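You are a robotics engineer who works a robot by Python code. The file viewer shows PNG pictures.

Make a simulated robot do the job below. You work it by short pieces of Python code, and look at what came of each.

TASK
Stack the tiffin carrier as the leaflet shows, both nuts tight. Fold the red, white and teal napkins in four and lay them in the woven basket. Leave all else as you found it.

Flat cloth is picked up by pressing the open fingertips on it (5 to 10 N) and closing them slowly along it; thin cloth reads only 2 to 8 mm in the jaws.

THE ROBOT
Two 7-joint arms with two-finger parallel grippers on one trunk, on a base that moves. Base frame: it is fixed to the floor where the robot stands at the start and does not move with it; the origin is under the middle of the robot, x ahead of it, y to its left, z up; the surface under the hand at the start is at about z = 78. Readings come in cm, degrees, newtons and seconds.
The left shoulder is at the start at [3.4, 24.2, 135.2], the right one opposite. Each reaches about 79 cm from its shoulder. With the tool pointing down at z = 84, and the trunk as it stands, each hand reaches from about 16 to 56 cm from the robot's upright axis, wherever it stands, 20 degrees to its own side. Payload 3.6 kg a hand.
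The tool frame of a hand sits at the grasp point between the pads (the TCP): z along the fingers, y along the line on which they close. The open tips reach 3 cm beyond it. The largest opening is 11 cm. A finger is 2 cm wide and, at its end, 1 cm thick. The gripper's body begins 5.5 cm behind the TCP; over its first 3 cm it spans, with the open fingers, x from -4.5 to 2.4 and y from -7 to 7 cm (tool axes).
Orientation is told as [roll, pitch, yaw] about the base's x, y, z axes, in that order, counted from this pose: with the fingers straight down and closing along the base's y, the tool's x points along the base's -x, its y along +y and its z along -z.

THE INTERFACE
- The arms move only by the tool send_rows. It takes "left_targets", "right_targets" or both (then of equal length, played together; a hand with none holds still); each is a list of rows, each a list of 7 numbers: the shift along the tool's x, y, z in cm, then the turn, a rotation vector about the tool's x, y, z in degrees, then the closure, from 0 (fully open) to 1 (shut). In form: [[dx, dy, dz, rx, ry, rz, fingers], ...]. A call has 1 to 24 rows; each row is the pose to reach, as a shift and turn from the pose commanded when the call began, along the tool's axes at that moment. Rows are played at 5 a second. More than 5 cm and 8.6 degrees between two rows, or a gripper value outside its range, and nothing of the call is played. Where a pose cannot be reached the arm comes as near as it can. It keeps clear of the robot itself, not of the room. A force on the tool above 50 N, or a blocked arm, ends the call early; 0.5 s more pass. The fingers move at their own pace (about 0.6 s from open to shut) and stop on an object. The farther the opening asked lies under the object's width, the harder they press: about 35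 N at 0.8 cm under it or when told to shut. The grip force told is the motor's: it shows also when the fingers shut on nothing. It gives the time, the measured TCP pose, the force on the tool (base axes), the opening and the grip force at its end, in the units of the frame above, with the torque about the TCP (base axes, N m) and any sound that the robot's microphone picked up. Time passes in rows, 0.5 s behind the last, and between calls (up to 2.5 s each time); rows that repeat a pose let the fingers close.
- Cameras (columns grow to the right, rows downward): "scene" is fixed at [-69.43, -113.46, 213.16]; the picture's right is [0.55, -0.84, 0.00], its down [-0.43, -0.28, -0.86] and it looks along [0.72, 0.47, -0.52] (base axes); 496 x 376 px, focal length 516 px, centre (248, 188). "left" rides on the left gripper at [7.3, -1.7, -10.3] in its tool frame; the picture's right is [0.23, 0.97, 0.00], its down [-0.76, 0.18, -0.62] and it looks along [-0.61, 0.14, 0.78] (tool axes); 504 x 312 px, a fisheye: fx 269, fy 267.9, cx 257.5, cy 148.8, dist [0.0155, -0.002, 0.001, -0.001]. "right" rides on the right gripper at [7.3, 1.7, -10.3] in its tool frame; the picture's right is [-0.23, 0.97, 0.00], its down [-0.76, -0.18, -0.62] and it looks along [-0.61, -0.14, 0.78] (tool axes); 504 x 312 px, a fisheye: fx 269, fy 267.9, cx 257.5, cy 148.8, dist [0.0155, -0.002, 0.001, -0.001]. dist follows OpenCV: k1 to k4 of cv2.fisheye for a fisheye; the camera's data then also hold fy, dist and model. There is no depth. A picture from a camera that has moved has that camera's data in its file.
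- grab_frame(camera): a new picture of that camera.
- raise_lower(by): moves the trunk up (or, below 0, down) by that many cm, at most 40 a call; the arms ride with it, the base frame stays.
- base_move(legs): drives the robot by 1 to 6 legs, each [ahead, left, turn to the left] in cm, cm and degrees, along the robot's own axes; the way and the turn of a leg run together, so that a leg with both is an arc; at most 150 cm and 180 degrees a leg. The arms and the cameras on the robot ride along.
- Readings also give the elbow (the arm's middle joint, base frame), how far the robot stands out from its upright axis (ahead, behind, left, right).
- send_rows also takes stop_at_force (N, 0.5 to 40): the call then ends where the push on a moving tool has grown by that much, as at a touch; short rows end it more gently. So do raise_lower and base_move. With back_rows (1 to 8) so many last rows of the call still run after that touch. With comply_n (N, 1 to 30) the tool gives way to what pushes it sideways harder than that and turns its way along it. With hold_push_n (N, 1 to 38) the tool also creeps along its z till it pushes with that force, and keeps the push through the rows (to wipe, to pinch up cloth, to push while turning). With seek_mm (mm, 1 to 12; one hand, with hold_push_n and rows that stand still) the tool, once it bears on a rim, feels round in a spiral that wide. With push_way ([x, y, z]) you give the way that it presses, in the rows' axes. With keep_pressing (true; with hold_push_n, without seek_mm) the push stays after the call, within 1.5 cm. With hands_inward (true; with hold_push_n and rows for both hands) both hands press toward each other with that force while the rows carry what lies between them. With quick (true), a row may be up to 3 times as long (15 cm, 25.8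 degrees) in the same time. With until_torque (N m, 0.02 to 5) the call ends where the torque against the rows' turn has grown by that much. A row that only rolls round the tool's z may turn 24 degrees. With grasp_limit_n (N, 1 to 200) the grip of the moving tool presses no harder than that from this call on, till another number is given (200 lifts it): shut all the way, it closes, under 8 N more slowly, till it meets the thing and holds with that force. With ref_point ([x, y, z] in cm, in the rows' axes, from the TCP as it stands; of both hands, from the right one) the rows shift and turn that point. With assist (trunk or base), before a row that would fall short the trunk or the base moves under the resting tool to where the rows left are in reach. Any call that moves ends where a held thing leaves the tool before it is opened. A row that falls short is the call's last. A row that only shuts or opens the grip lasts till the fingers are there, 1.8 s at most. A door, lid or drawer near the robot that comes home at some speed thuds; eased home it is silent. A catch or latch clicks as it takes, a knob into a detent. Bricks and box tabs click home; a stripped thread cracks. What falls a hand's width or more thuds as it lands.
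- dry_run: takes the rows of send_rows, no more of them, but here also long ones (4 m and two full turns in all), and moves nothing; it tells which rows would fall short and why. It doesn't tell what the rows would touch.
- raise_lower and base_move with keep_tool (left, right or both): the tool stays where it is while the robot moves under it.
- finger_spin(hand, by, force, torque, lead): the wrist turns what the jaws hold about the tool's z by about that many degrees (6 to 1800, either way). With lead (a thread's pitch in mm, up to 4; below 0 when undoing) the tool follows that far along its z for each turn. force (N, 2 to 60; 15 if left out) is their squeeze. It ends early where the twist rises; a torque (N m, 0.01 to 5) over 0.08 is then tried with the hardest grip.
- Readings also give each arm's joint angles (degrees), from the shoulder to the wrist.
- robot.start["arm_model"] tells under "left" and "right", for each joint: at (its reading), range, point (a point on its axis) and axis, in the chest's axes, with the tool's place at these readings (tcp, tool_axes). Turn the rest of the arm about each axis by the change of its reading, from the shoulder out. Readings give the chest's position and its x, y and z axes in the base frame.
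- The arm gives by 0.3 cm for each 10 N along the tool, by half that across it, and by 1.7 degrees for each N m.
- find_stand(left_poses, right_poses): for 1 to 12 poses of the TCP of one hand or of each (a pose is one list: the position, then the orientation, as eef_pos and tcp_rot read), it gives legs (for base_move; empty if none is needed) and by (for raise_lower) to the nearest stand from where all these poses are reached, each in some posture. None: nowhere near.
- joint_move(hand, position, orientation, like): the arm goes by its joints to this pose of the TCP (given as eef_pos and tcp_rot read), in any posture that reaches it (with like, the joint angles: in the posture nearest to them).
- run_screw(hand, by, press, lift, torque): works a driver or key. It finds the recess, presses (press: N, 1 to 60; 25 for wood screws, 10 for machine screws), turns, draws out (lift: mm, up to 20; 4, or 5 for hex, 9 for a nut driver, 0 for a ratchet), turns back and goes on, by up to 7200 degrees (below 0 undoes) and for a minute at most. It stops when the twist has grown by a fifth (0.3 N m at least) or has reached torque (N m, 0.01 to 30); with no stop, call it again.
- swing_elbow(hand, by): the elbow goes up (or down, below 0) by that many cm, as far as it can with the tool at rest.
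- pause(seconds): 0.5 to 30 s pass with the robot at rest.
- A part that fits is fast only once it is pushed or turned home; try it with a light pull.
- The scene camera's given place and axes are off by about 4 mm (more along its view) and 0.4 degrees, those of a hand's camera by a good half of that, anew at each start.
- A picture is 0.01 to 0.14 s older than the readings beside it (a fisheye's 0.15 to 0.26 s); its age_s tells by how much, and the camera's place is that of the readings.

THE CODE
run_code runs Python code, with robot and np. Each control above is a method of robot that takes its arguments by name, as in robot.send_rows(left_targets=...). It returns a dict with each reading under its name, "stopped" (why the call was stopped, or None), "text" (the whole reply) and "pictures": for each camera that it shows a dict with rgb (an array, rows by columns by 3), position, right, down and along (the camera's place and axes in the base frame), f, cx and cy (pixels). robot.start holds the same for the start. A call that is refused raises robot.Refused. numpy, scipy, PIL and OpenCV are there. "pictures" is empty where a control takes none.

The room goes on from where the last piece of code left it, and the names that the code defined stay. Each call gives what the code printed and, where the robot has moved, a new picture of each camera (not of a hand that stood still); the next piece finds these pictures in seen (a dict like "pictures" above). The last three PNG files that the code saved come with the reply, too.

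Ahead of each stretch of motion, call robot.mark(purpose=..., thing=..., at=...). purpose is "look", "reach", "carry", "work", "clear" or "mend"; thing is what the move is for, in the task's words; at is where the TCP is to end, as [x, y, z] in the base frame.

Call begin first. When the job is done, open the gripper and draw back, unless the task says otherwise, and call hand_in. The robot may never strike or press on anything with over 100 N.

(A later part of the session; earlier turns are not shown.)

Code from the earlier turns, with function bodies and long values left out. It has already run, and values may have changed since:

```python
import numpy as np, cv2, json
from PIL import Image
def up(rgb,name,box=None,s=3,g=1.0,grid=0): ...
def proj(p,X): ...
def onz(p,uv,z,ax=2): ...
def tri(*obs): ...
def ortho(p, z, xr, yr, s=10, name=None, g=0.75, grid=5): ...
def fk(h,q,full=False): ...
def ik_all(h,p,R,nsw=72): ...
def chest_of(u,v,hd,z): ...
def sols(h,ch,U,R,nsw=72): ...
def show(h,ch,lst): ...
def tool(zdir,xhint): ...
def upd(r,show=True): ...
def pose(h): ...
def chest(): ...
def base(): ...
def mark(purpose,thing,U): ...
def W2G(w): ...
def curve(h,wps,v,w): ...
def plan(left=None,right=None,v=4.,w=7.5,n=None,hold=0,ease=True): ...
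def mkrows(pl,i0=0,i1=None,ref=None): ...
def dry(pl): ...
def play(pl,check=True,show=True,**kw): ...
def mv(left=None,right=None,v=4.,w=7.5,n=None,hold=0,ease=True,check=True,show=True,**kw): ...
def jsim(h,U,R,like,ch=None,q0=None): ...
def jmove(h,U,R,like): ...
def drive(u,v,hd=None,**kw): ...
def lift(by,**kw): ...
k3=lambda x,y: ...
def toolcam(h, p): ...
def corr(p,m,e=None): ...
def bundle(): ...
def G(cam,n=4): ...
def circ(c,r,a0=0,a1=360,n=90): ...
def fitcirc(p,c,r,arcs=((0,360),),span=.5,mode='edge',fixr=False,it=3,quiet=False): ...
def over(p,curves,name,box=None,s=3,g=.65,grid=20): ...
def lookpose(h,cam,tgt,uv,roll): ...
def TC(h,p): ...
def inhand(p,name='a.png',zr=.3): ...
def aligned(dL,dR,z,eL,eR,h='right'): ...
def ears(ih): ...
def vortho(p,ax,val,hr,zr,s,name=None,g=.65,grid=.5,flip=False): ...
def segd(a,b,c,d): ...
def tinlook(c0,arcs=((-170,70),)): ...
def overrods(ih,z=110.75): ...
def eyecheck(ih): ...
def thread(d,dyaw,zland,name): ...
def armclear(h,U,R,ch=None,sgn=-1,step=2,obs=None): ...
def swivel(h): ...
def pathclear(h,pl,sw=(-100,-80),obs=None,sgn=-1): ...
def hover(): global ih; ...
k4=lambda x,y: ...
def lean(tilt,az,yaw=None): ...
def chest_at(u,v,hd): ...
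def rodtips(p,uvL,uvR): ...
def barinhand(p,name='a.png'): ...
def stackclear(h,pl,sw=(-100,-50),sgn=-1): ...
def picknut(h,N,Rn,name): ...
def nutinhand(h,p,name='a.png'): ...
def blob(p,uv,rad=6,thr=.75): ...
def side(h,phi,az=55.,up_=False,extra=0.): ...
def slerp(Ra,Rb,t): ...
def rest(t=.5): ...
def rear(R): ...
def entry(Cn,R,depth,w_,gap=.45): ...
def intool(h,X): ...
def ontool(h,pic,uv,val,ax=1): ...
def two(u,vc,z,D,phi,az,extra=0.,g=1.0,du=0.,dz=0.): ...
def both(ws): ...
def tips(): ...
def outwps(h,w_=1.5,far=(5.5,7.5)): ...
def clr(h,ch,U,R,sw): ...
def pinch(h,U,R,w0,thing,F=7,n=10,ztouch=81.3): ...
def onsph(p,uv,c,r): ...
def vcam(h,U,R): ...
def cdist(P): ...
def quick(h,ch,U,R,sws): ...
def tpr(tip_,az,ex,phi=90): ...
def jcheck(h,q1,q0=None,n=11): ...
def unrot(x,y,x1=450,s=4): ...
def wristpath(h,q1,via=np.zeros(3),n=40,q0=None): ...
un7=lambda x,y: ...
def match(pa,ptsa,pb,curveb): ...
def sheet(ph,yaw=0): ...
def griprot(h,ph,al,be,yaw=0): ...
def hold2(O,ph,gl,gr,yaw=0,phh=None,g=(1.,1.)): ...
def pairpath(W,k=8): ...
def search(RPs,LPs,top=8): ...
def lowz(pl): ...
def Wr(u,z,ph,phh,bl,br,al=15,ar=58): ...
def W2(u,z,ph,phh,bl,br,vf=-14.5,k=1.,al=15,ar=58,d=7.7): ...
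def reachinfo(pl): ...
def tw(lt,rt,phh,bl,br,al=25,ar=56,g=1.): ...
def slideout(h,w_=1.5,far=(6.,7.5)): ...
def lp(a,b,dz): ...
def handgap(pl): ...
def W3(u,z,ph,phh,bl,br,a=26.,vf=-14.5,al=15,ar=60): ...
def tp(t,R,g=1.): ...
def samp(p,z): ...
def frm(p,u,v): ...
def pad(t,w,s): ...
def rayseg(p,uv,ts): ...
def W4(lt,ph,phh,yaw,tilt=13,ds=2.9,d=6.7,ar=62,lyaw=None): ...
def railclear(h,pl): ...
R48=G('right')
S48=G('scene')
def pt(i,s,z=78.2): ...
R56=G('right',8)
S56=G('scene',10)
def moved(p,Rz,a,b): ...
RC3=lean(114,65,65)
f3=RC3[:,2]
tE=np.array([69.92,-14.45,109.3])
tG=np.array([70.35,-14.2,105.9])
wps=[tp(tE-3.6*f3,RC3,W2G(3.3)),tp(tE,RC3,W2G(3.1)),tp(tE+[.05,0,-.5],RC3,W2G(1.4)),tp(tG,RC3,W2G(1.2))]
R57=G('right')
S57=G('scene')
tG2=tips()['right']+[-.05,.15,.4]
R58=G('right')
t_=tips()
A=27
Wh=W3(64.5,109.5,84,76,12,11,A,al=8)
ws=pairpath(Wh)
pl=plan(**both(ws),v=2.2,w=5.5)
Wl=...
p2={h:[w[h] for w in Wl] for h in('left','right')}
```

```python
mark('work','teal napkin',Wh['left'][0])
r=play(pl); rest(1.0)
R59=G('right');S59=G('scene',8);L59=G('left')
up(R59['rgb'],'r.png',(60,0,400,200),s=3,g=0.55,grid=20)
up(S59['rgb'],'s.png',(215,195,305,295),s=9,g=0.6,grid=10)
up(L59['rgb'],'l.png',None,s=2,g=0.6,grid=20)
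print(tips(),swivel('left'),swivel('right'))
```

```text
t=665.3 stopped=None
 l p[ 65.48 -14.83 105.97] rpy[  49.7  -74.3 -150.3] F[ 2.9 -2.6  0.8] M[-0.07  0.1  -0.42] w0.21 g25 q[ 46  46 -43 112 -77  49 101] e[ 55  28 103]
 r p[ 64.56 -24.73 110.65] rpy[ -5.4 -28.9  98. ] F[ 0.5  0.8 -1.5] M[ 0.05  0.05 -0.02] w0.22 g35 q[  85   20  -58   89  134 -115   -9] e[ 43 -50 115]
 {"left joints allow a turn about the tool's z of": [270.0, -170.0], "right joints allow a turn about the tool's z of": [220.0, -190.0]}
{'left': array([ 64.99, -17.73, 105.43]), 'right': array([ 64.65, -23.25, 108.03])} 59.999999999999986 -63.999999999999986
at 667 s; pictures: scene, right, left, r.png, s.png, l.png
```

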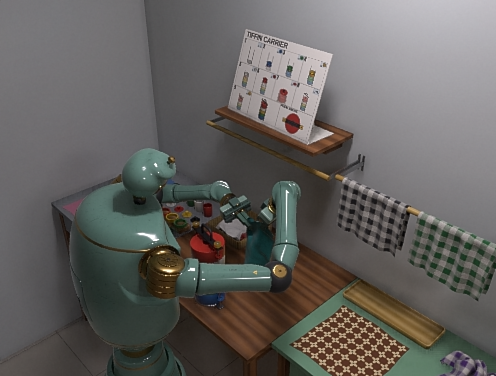

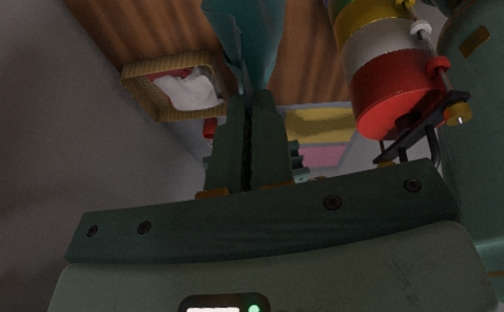

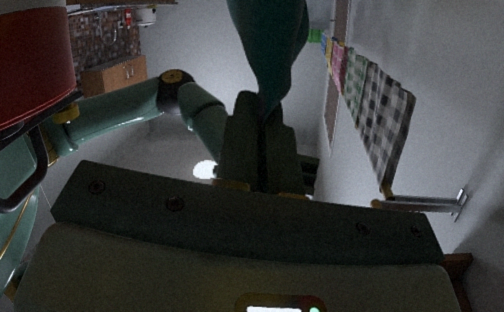

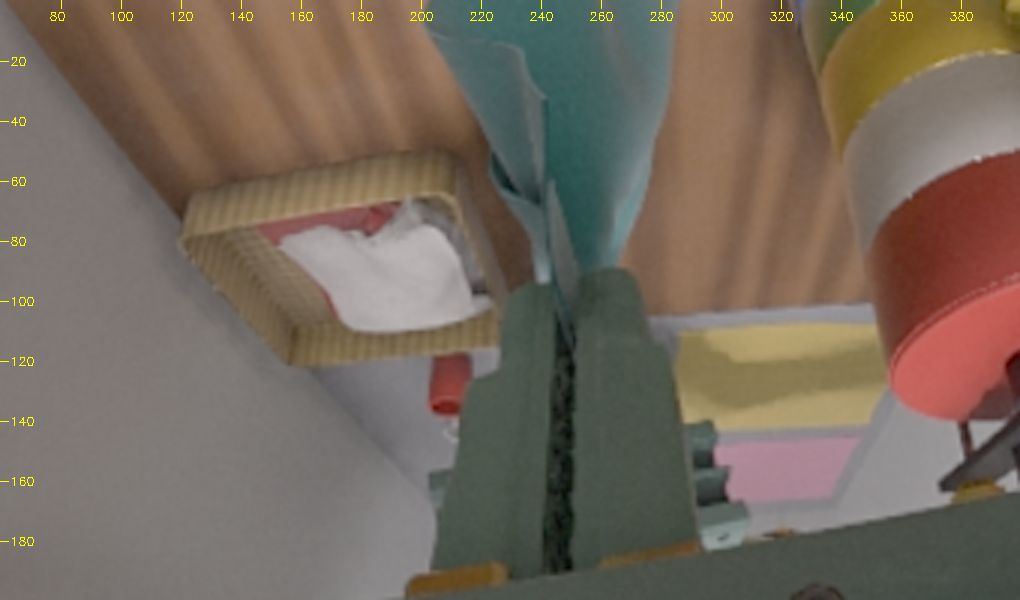

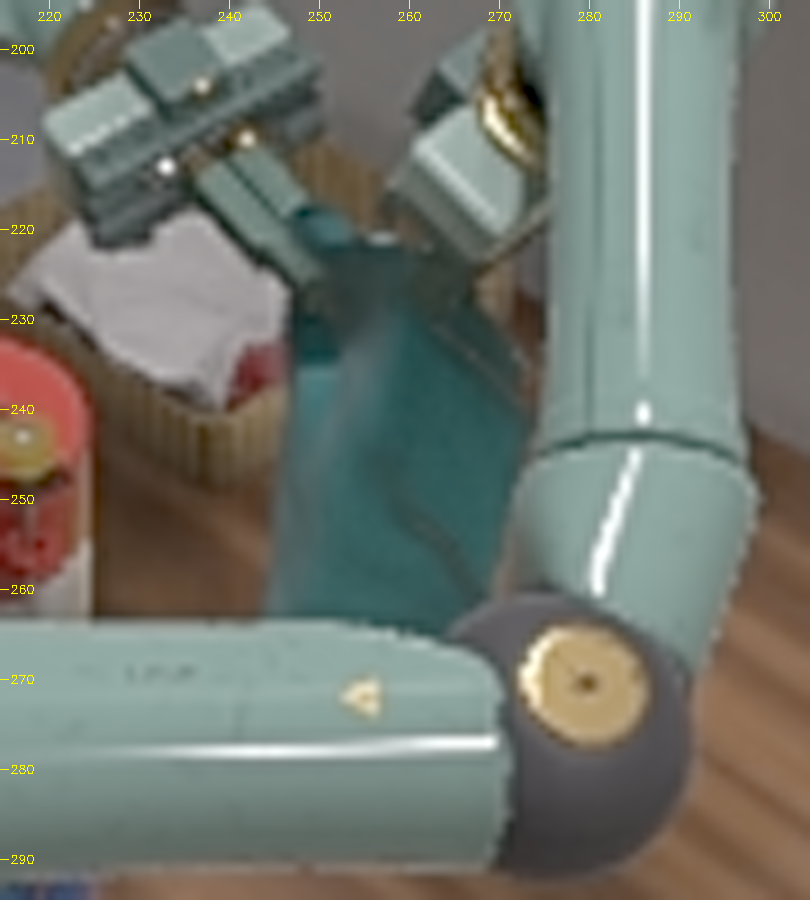

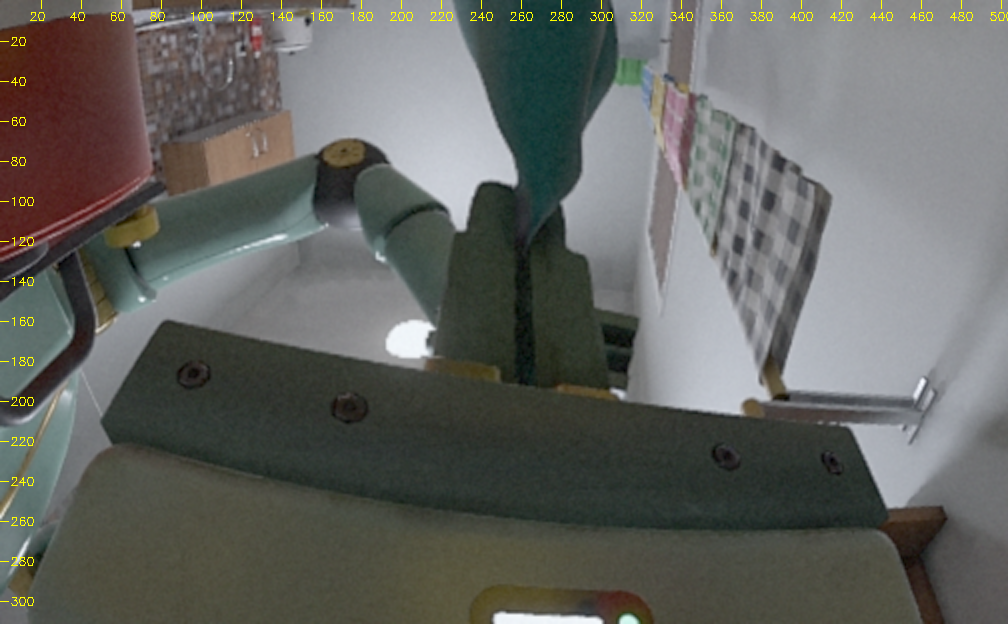

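```python
def orthoU(p,u,vr,zr,s=25,name='o.png',g=.6,grid=2):
    vs=np.arange(vr[1],vr[0],-1/s); zs=np.arange(zr[1],zr[0],-1/s); Z,V=np.meshgrid(zs,vs,indexing='ij')
    uv=proj(p,np.stack([np.full_like(Z,u),V,Z],-1)).astype(np.float32)
    a=cv2.remap(np.asarray(p['rgb']).astype(np.float32),uv[...,0],uv[...,1],cv2.INTER_CUBIC); a=np.ascontiguousarray((np.clip(a/255,0,1)**g*255).astype(np.uint8)); b=a.copy()
    for z in np.arange(np.ceil(zr[0]/grid)*grid,zr[1],grid):
        i=int((zr[1]-z)*s); cv2.line(b,(0,i),(a.shape[1],i),(255,255,255),1)
        for im in(a,b): cv2.putText(im,'%g'%z,(2,i-2),0,.42,(255,255,0),1)
    for v in np.arange(np.ceil(vr[0]/grid)*grid,vr[1],grid):
        j=int((vr[1]-v)*s); cv2.line(b,(j,0),(j,a.shape[0]),(255,255,255),1)
        for im in(a,b): cv2.putText(im,'%g'%v,(j+2,12),0,.42,(255,255,0),1)
    Image.fromarray(cv2.addWeighted(a,.8,b,.2,0)).save(name)
orthoU(S59,65.0,(-34,-8),(78,114))
up(R59['rgb'],'r.png',(190,0,300,125),s=8,g=0.5,grid=10)
print(R59['position'])
for uv in [(203,10),(235,18),(241,33),(243,60),(223,50),(238,68),(285,0),(280,45)]:
    print(uv,[onz(R59,uv,z).round(1).tolist() for z in (84,95,102)])
```

```text
[ 63.28 -36.13 115.87]
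(203, 10) [[72.6, -12.3, 84.0], [69.4, -20.5, 95.0], [67.3, -25.8, 102.0]]
(235, 18) [[68.3, -9.9, 84.0], [66.6, -18.9, 95.0], [65.5, -24.7, 102.0]]
(241, 33) [[67.9, -6.6, 84.0], [66.3, -16.8, 95.0], [65.3, -23.3, 102.0]]
(243, 60) [[68.6, -0.0, 84.0], [66.8, -12.5, 95.0], [65.6, -20.4, 102.0]]
(223, 50) [[71.5, -3.2, 84.0], [68.7, -14.6, 95.0], [66.9, -21.8, 102.0]]
(238, 68) [[69.8, 2.1, 84.0], [67.6, -11.1, 95.0], [66.1, -19.5, 102.0]]
(285, 0) [[60.8, -12.4, 84.0], [61.7, -20.6, 95.0], [62.2, -25.8, 102.0]]
(280, 45) [[61.9, -3.0, 84.0], [62.4, -14.4, 95.0], [62.7, -21.7, 102.0]]
at 667 s; pictures: o.png, r.png
```

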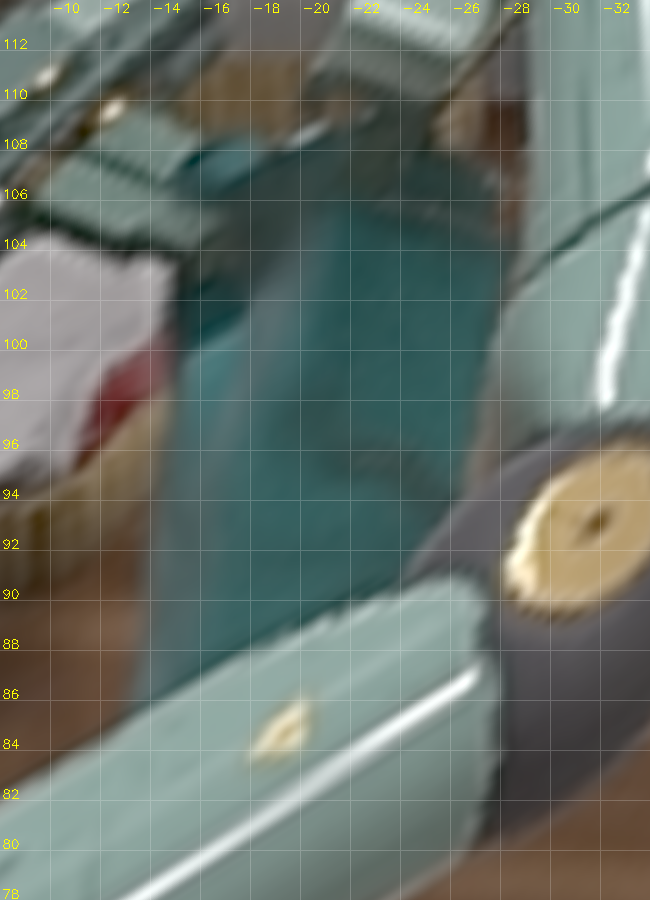

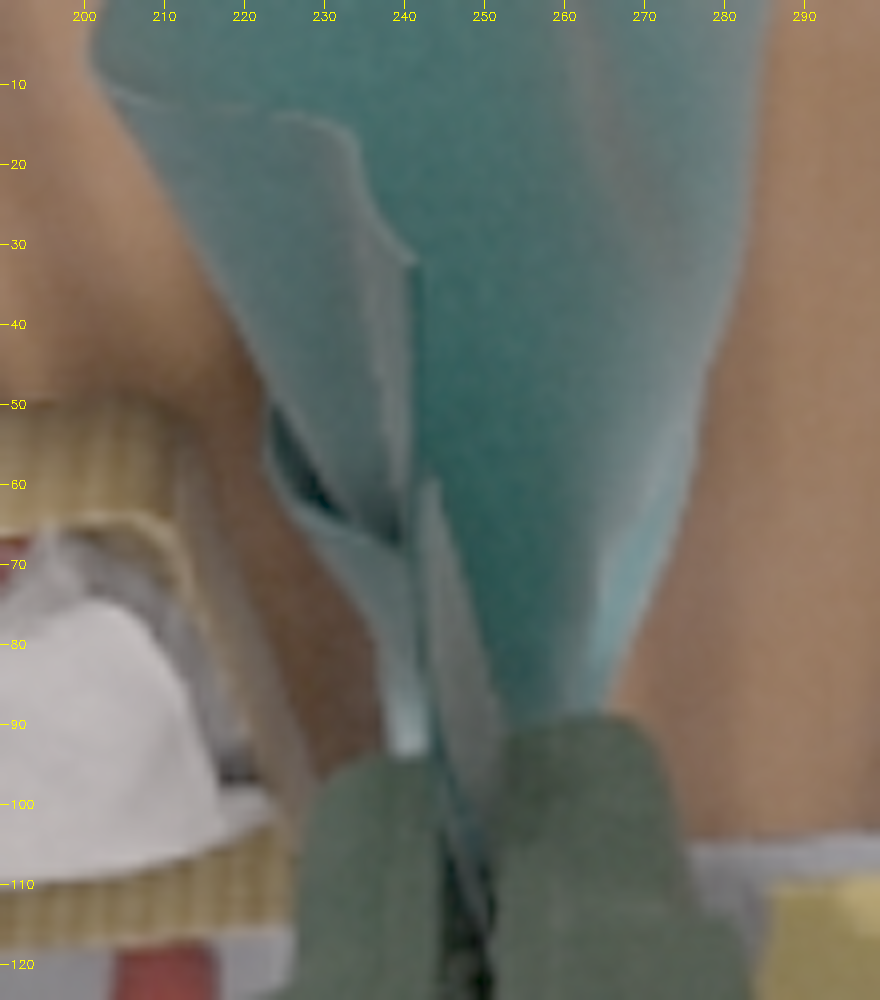

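```python
for uv in [(245.5,269.5),(259,256.5),(255,251.5)]:
    print(uv,[onz(S48,uv,v_,1).round(1).tolist() for v_ in(-13,-15,-17,-19)])
print(tri((S48,(259,256.5)),(R48,(137,41))))
up(R48['rgb'],'r.png',(110,0,310,120),s=5,g=0.55,grid=10)
```

```text
(245.5, 269.5) [[66.1, -13.0, 81.4], [64.2, -15.0, 83.8], [62.3, -17.0, 86.1], [60.4, -19.0, 88.4]]
(259, 256.5) [[73.5, -13.0, 83.8], [71.5, -15.0, 86.0], [69.4, -17.0, 88.3], [67.4, -19.0, 90.6]]
(255, 251.5) [[71.2, -13.0, 87.5], [69.2, -15.0, 89.7], [67.3, -17.0, 91.9], [65.3, -19.0, 94.1]]
(array([ 73.32, -13.09,  83.89]), [[-0.1, 0.0], [-0.1, 0.3]])
at 667 s; pictures: r.png
```

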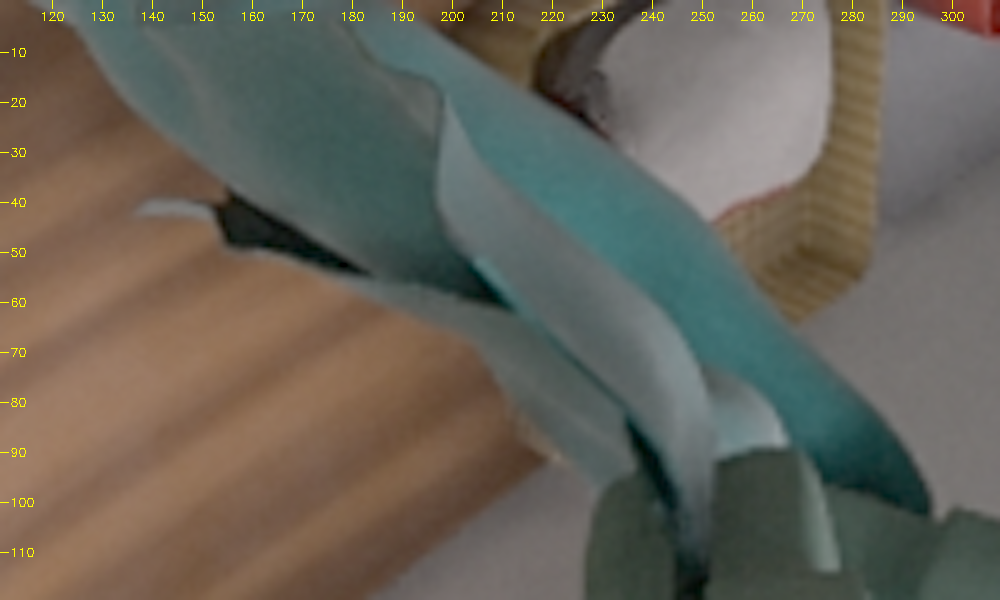

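```python
Wl=[W3(64.1,107.2,85,76,13,11,A,al=8),W3(64.4,104.6,88,76,15,10,A,al=8),W3(68.7,103.4,100,84,12,10,A,al=8),W3(73.5,100.9,112,85,14,12,A,al=9)]
pl=plan(**both(Wl),v=1.3,w=5); print(len(pl['left']),dry(pl)); railclear('right',pl)
mark('work','teal napkin',Wl[-1]['left'][0])
r=play(pl)
R60=G('right');S60=G('scene',6);L60=G('left')
up(R60['rgb'],'r.png',(100,0,420,160),s=3,g=0.55,grid=20)
up(S60['rgb'],'s.png',(215,205,315,305),s=9,g=0.6,grid=10)
print(tips(),swivel('left'),swivel('right'))
```

```text
13 every row is in reach
  right rail [9.6, 10.4, 11.2, 12.0, 11.5, 9.9, 8.1, 6.4, 5.4, 4.6, 4.1, 3.8, 3.7]
t=669.9 stopped=None
 l p[ 72.56 -14.85  97.5 ] rpy[  16.7  -79.4 -120.3] F[ 3.4 -3.   1.3] M[-0.09  0.07 -0.34] w0.22 g24 q[ 48  37 -46  83 -70  66  79] e[ 56  23 101]
 r p[ 73.35 -24.63 102.16] rpy[  6.2 -30.2  93.1] F[-0.3  1.3 -2. ] M[0.07 0.04 0.  ] w0.22 g36 q[  86    0  -60   42  132 -120  -32] e[ 48 -40 115]
 {"left joints allow a turn about the tool's z of": [250.0, -150.0], "right joints allow a turn about the tool's z of": [220.0, -150.0]}
{'left': array([ 71.88, -17.72,  96.97]), 'right': array([ 72.94, -23.15,  99.58])} 58.00000000000001 -60.00000000000001
at 670 s; pictures: scene, right, left, r.png, s.png
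```

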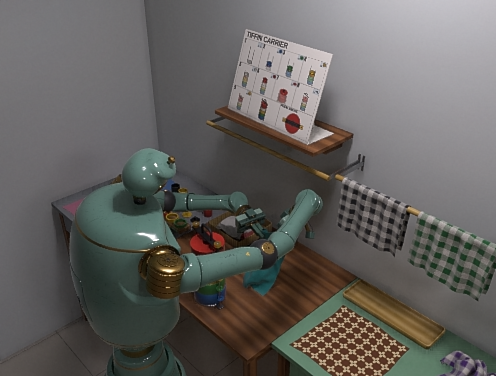

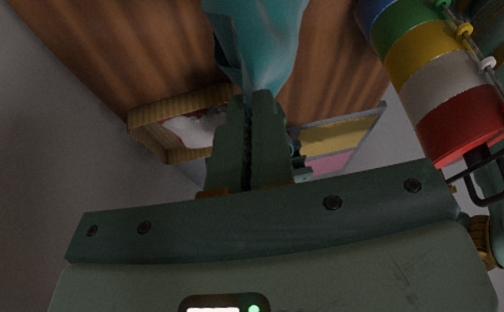

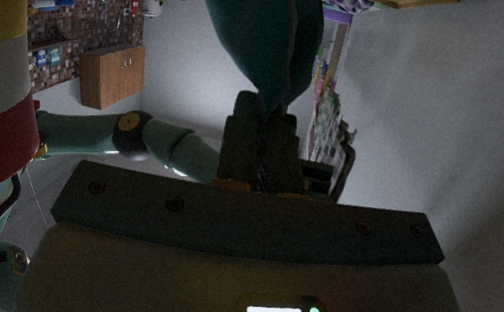

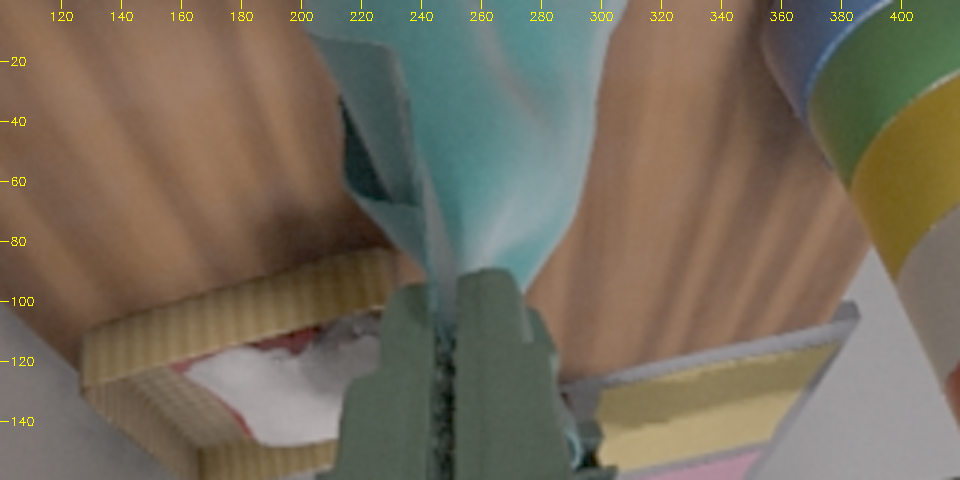

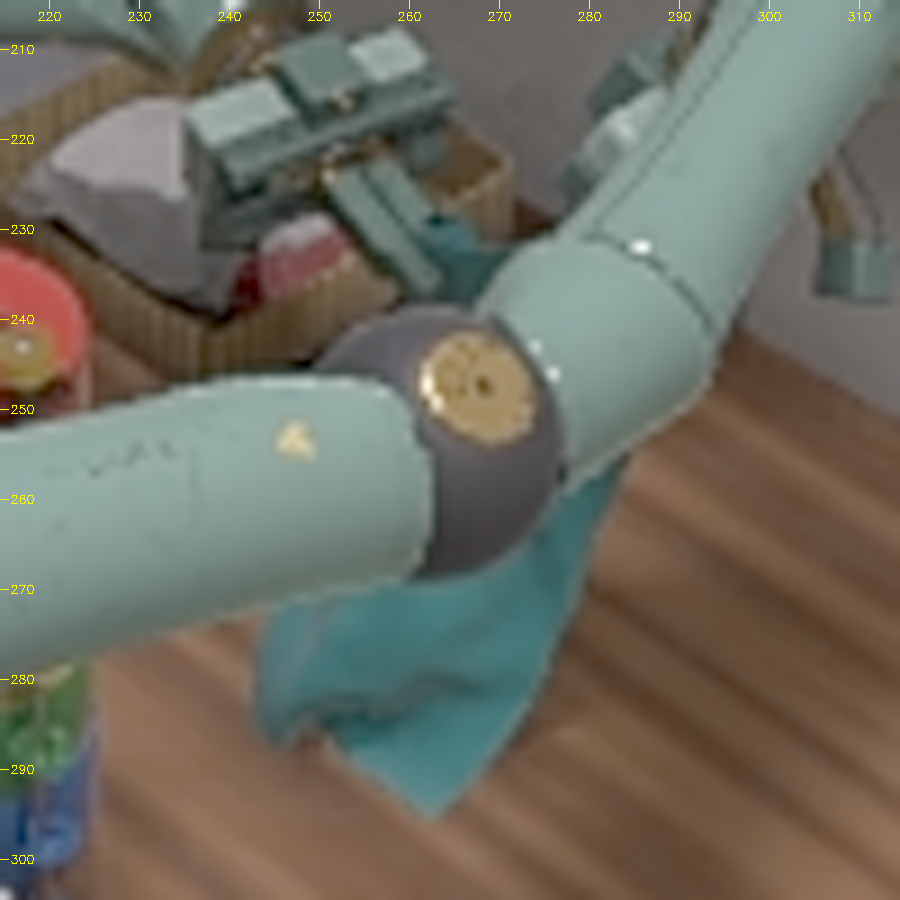

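```python
S60=G('scene',12)
print(onz(S60,[(262.5,295.5),(251,287),(246,287.5),(243,284),(243,277),(273,283),(279,268)],78.3).round(1))
up(S60['rgb'],'s.png',(236,255,290,302),s=20,g=0.7,grid=5)
ortho(S60,78.3,(55,85),(-34,-6),s=28,name='o.png',g=.7,grid=2)
up(L60['rgb'],'l.png',(180,0,360,140),s=5,g=0.5,grid=20)
```

```text
[[ 62.9 -25.6  78.3]
 [ 63.  -19.2  78.3]
 [ 61.5 -18.1  78.3]
 [ 62.  -15.8  78.3]
 [ 64.8 -12.9  78.3]
 [ 70.8 -23.5  78.3]
 [ 78.9 -19.   78.3]]
at 670 s; pictures: s.png, o.png, l.png
```

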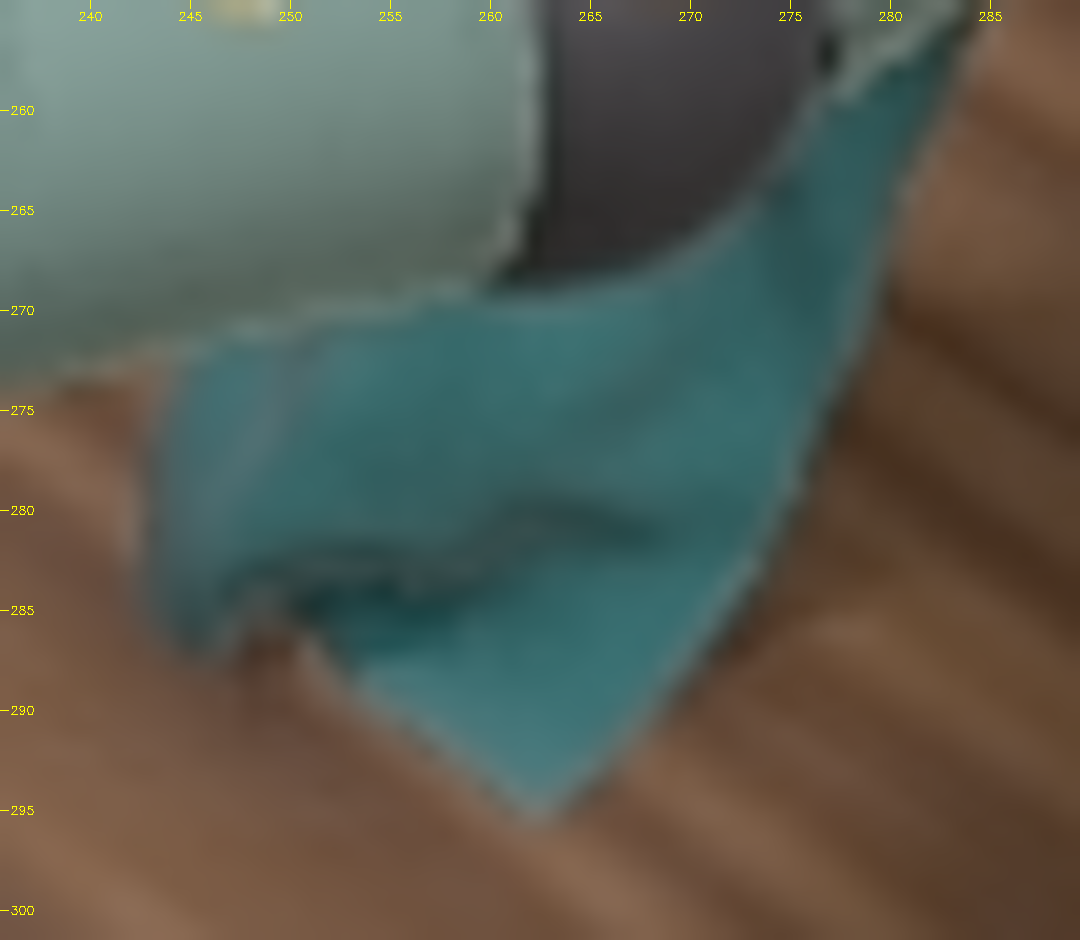

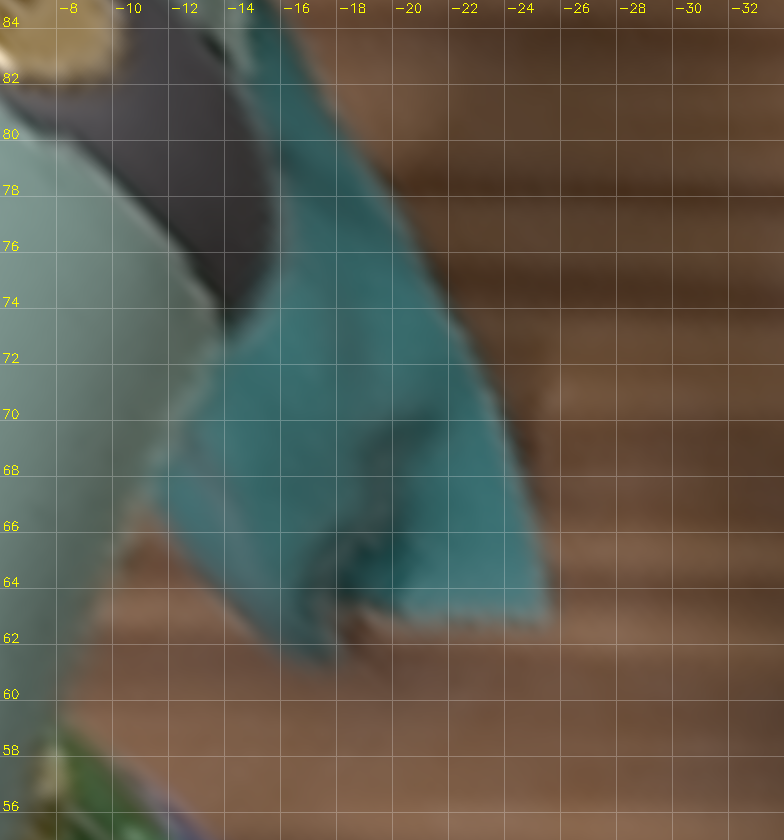

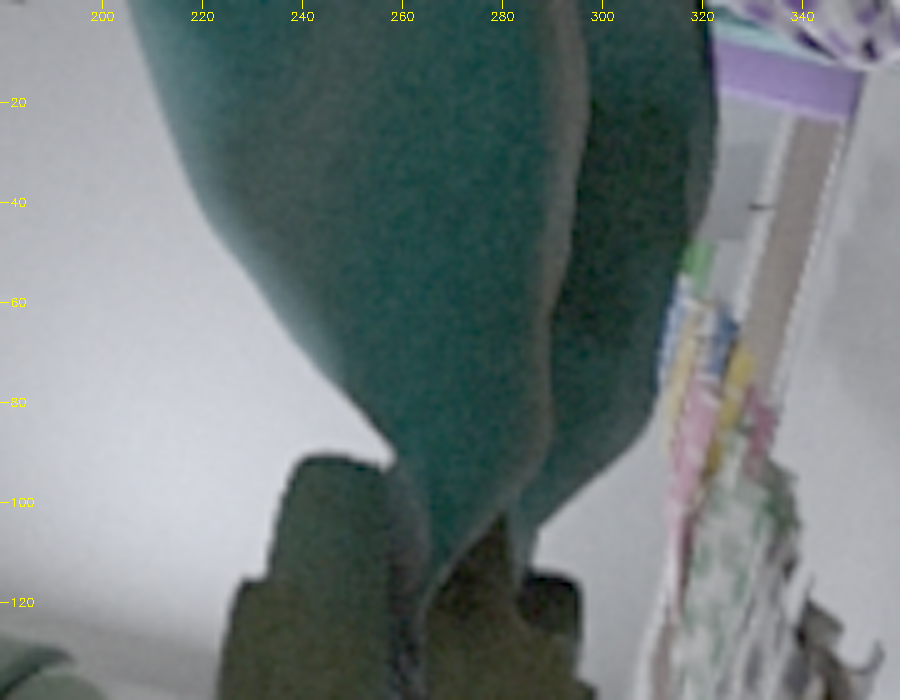

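```python
Wl=[W3(77.8,98.4,116,66,14,12,A,al=13),W3(81,95.4,119,50,18,16,A-1,al=17),W3(82,92.6,115,41,24,21,A-2,al=20)]
pl=plan(**both(Wl),v=1.2,w=5); print(len(pl['left']),dry(pl)); railclear('right',pl); reachinfo(pl); lowz(pl); handgap(pl)
if 'short' not in dry(pl):
    mark('work','teal napkin',Wl[-1]['left'][0])
    r=play(pl)
    R61=G('right');S61=G('scene',8);L61=G('left')
    up(R61['rgb'],'r.png',(120,0,460,180),s=3,g=0.55,grid=20)
    up(S61['rgb'],'s.png',(230,225,310,305),s=12,g=0.65,grid=10)
    up(L61['rgb'],'l.png',(40,0,400,180),s=3,g=0.5,grid=20)
    print(tips(),swivel('left'),swivel('right'))
```

```text
11 every row is in reach
  right rail [4.1, 4.8, 5.7, 6.7, 7.6, 8.6, 9.7, 11.0, 11.2, 11.0, 11.0]
  left reach [49.1, 49.6, 50.0, 50.4, 50.9, 51.4, 51.9, 52.2, 52.7, 53.1, 53.2]
  right reach [57.9, 57.4, 56.9, 56.4, 56.2, 56.2, 56.1, 56.1, 56.3, 56.4, 56.5]
  left lowest body z [89.4, 89.2, 88.9, 88.7, 88.5, 88.3, 88.1, 87.8, 87.6, 87.2, 87.0]
  right lowest body z [104.3, 103.9, 103.1, 102.1, 100.8, 99.5, 98.1, 96.8, 95.5, 94.2, 93.7]
 hand gap [4.6, 4.6, 4.6, 4.6, 4.5, 4.5, 4.4, 4.4, 4.3, 4.3, 4.3]
t=673.4 stopped=None
 l p[ 80.35 -15.15  90.26] rpy[  49.4  -38.5 -154.2] F[ 2.5 -2.5  0.7] M[ 0.02  0.17 -0.25] w0.21 g25 q[ 58  32 -56  67 -87  62  51] e[ 59  19 103]
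 r p[ 80.22 -24.76  93.67] rpy[-31.7 -19.  113.1] F[-0.2  0.9 -0.8] M[0.03 0.05 0.02] w0.22 g35 q[ 72   3 -56  52  91 -77 -69] e[ 45 -41 108]
 {"left joints allow a turn about the tool's z of": [220.0, -120.0], "right joints allow a turn about the tool's z of": [240.0, -100.0]}
{'left': array([ 80.25, -17.73,  88.73]), 'right': array([ 81.35, -23.38,  91.26])} 62.000000000000014 -52.0
at 673 s; pictures: scene, right, left, r.png, s.png, l.png
```

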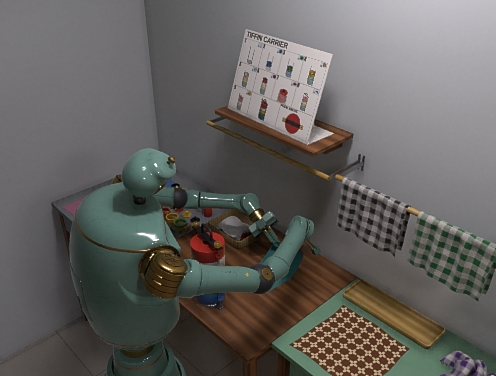

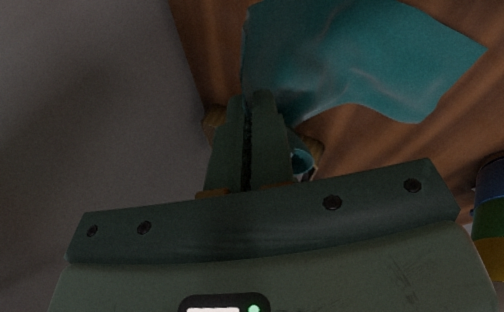

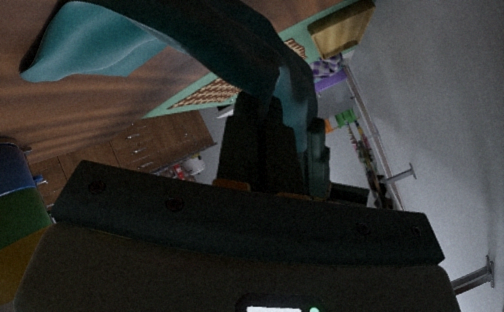

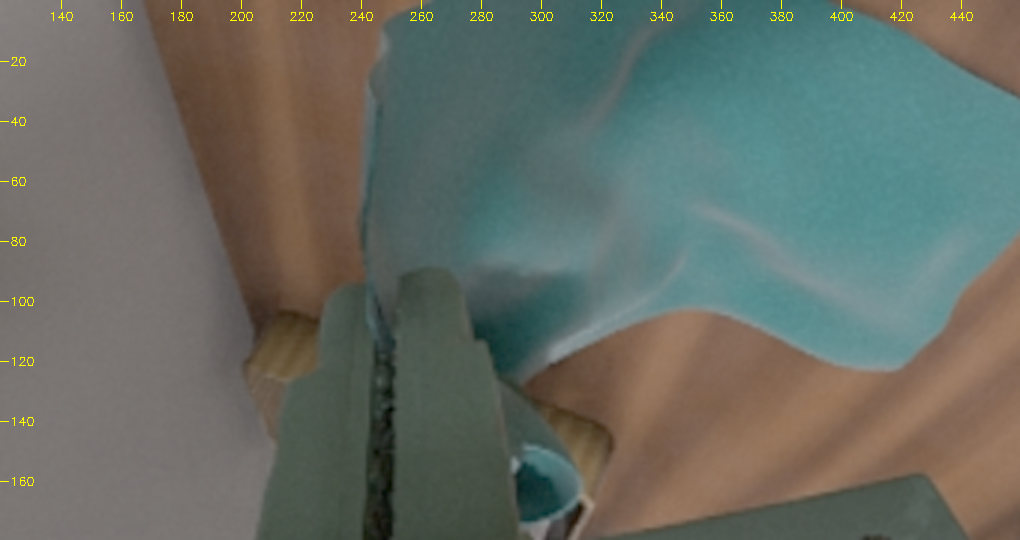

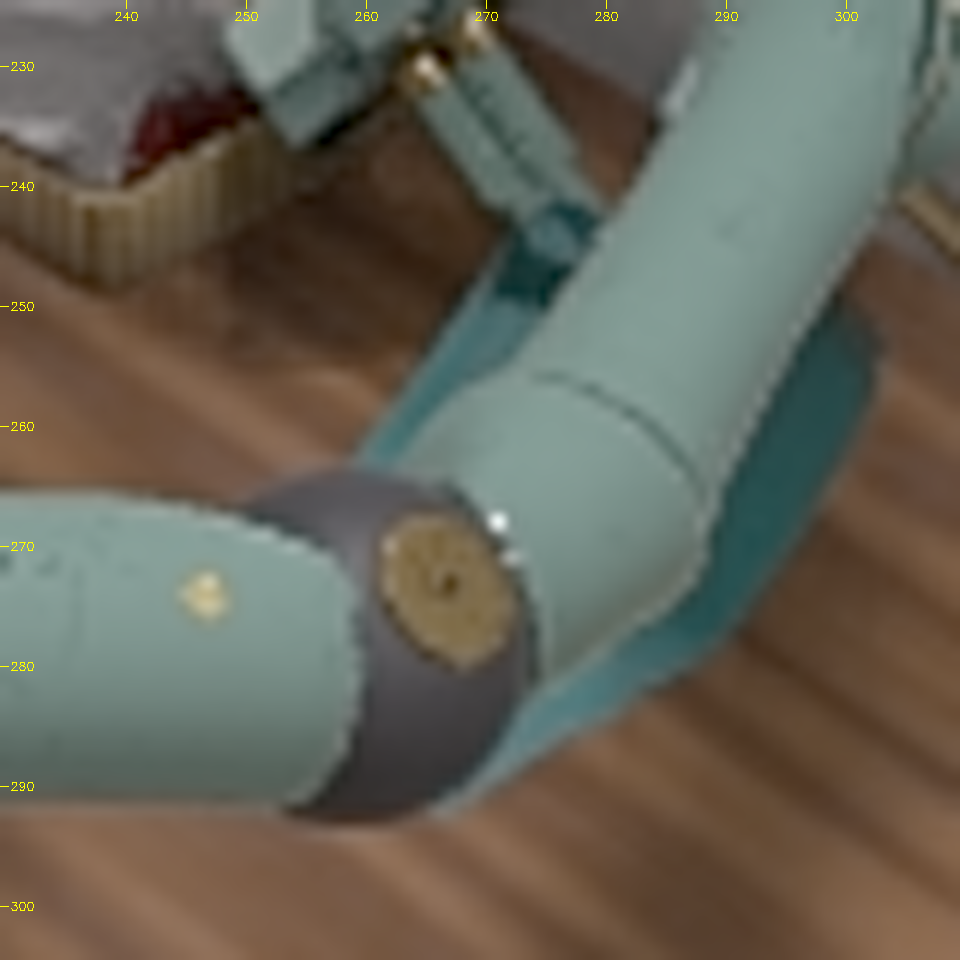

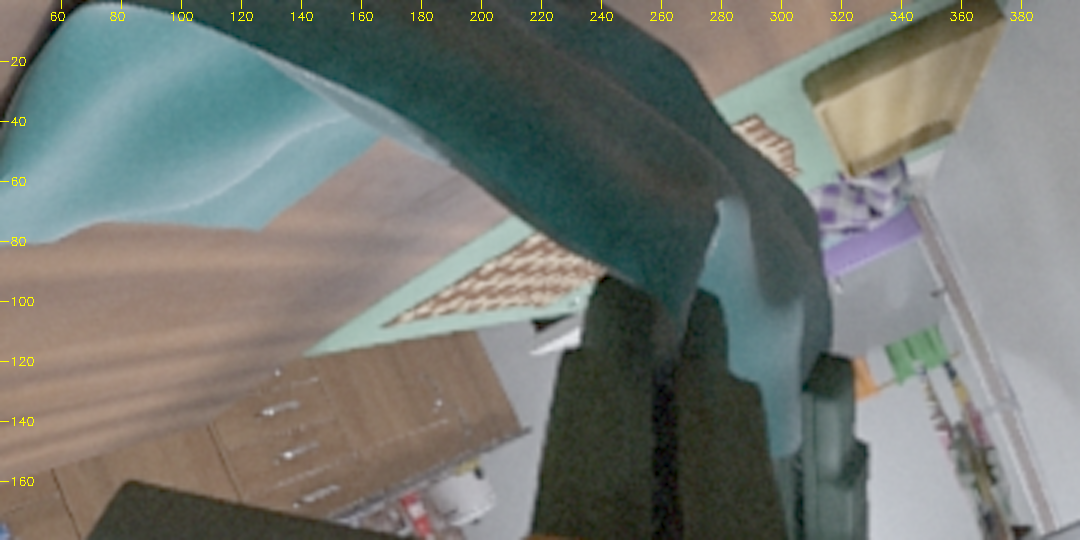

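```python
ortho(R61,78.3,(58,86),(-32,-8),s=30,name='o.png',g=.55,grid=2)
up(R61['rgb'],'r.png',(330,0,504,140),s=6,g=0.55,grid=10)
up(L61['rgb'],'l.png',(0,0,180,110),s=6,g=0.5,grid=10)
print('open corner',onz(R61,(487,48),78.3).round(2),onz(L61,(127,76),78.3).round(2),tri((R61,(487,48)),(L61,(127,76))))
print('fold end');match(R61,[(420,122),(432,112),(440,98),(460,78)],L61,[(22,73),(30,81),(55,80),(75,74),(100,75),(127,76)])
```

```text
open corner [ 66.12 -24.65  78.3 ] [ 66.53 -25.45  78.3 ] (array([ 66.61, -25.02,  78.64]), [[-1.6, -3.0], [-1.2, 2.3]])
fold end
[420 122] [ 67.16 -13.09  79.23] 7.5 [30. 81.]
[432 112] [ 65.96 -13.81  78.  ] 0.0 [28. 79.]
[440  98] [ 66.66 -16.83  78.5 ] 0.0 [62. 78.]
[460  78] [ 66.   -19.8   77.74] 0.0 [82. 74.]
at 673 s; pictures: o.png, r.png, l.png
```

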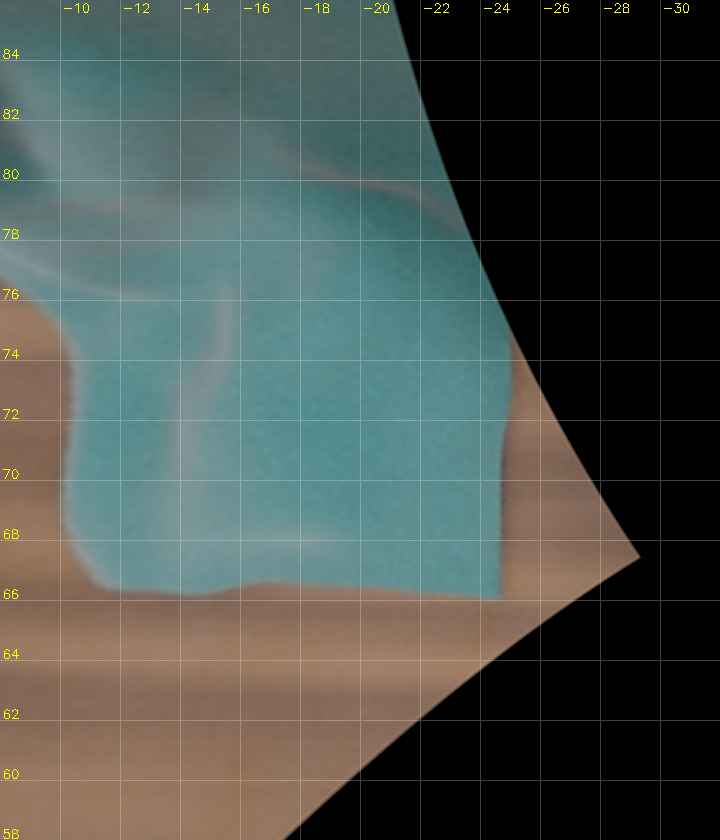

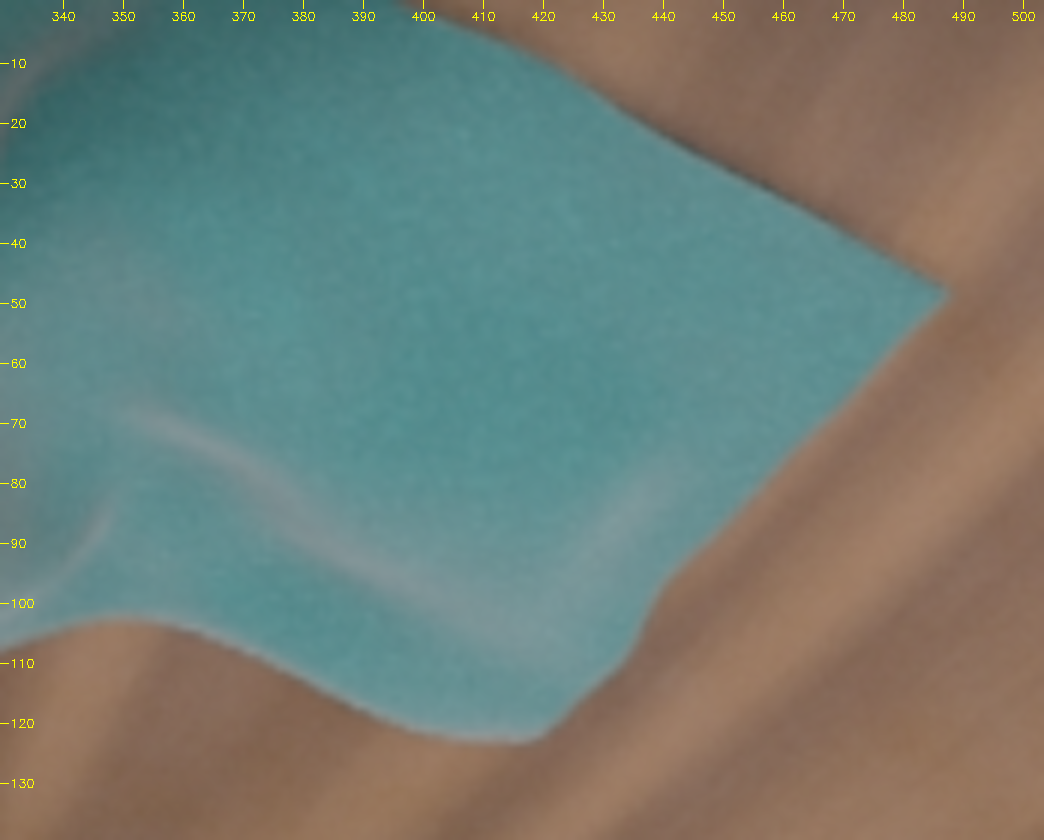

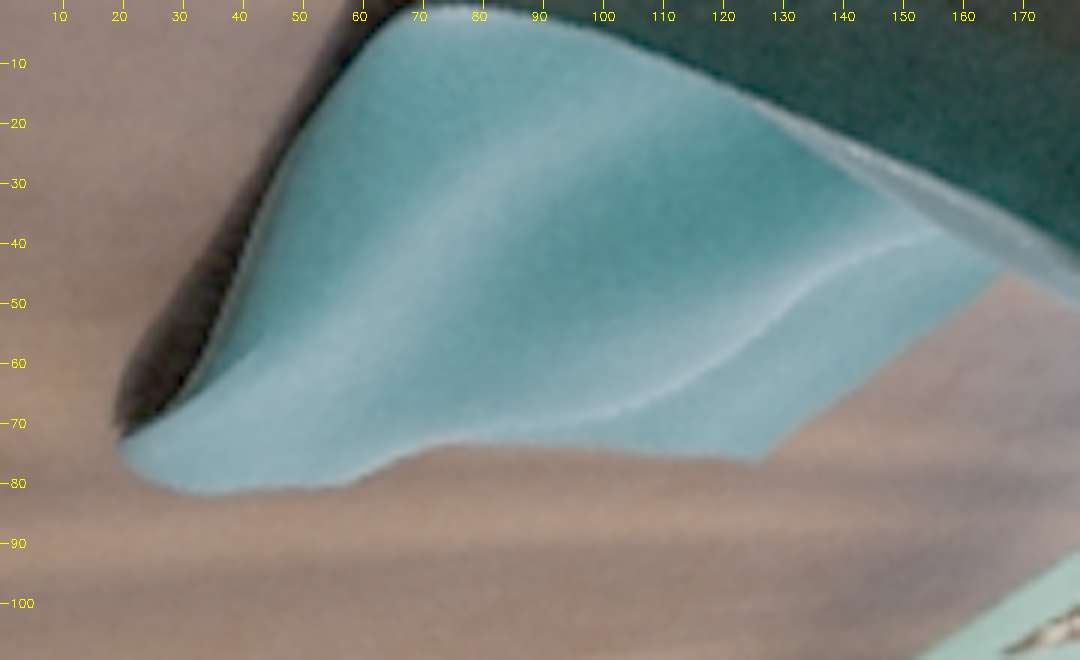

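```python
Wl=[tw([79.4,-17.2,86.4],[78.8,-22.9,88.8],33,32,29,al=20,ar=59),tw([76.3,-16.6,84.7],[74.7,-22.25,86.6],26,39,35,al=18,ar=58),tw([73,-16,83.2],[70.8,-21.75,84],18,43,41,al=15,ar=57)]
pl=plan(**both(Wl),v=1.2,w=5); print(len(pl['left']),dry(pl)); lowz(pl); handgap(pl); stackclear('left',pl,(40,80),0); stackclear('right',pl,(-65,-30),0)
print([round(float(np.linalg.norm(a[0]+3*a[1][:,2]-b[0]-3*b[1][:,2])),2) for a,b in zip(pl['left'],pl['right'])])
```

```text
12 every row is in reach
  left lowest body z [86.7, 86.4, 86.0, 85.7, 85.5, 85.3, 85.1, 84.8, 84.6, 84.3, 84.1, 84.0]
  right lowest body z [93.3, 92.5, 91.8, 91.1, 90.6, 90.1, 89.6, 89.0, 88.3, 87.7, 87.0, 86.7]
 hand gap [4.4, 4.4, 4.5, 4.3, 4.3, 4.2, 4.1, 4.0, 4.0, 4.0, 3.9, 4.0]
  arm/wrist/body: 13.3/22.7/19.3 13.2/22.4/19.2 13.2/22.0/19.1 13.3/21.5/18.7 13.5/20.8/18.1 13.7/20.0/17.4 13.9/19.2/16.8 14.2/18.4/16.2 14.3/17.5/15.5 14.0/16.6/14.7 13.8/15.8/13.9 13.7/15.4/13.5
  arm/wrist/body: 12.4/21.0/20.6 12.4/20.2/20.0 12.3/19.4/19.3 12.3/18.5/18.5 12.2/17.5/17.6 12.1/16.4/16.8 11.9/15.4/15.9 11.6/14.3/15.1 11.3/13.3/14.1 10.9/12.3/13.2 10.5/11.3/12.3 10.4/10.9/12.0
[6.28, 6.3, 6.32, 6.29, 6.25, 6.22, 6.2, 6.18, 6.16, 6.17, 6.19, 6.21]
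at 673 s; pictures: scene
```

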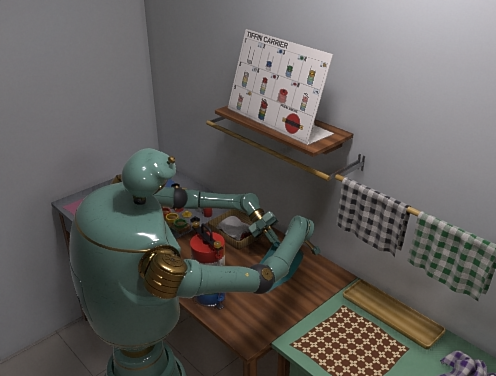

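```python
mark('work','teal napkin',Wl[-1]['left'][0])
r=play(pl)
R62=G('right');S62=G('scene',8);L62=G('left')
up(R62['rgb'],'r.png',(120,0,420,190),s=4,g=0.55,grid=20)
up(L62['rgb'],'l.png',(120,0,400,190),s=4,g=0.5,grid=20)
ortho(R62,78.3,(58,86),(-32,-8),s=28,name='o.png',g=.55,grid=2)
print(tips(),swivel('left'),swivel('right'))
```

```text
t=676.1 stopped=None
 l p[ 73.1  -13.84  85.38] rpy[  41.9  -17.4 -164.4] F[ 0.4 -2.9  0.3] M[ 0.06  0.22 -0.2 ] w0.21 g24 q[  57   39  -67   86 -105   55   55] e[ 58  23 104]
 r p[ 69.64 -23.04  86.51] rpy[-34.  -10.  121.6] F[1.8 1.4 0.2] M[ 0.08  0.05 -0.01] w0.22 g34 q[ 56  18 -63  86  75 -73 -62] e[ 38 -47 101]
 {"left joints allow a turn about the tool's z of": [230.0, -150.0], "right joints allow a turn about the tool's z of": [250.0, -110.0]}
{'left': array([ 72.99, -15.95,  83.25]), 'right': array([ 70.84, -21.79,  84.06])} 72.0 -58.00000000000001
at 676 s; pictures: scene, right, left, r.png, l.png, o.png
```

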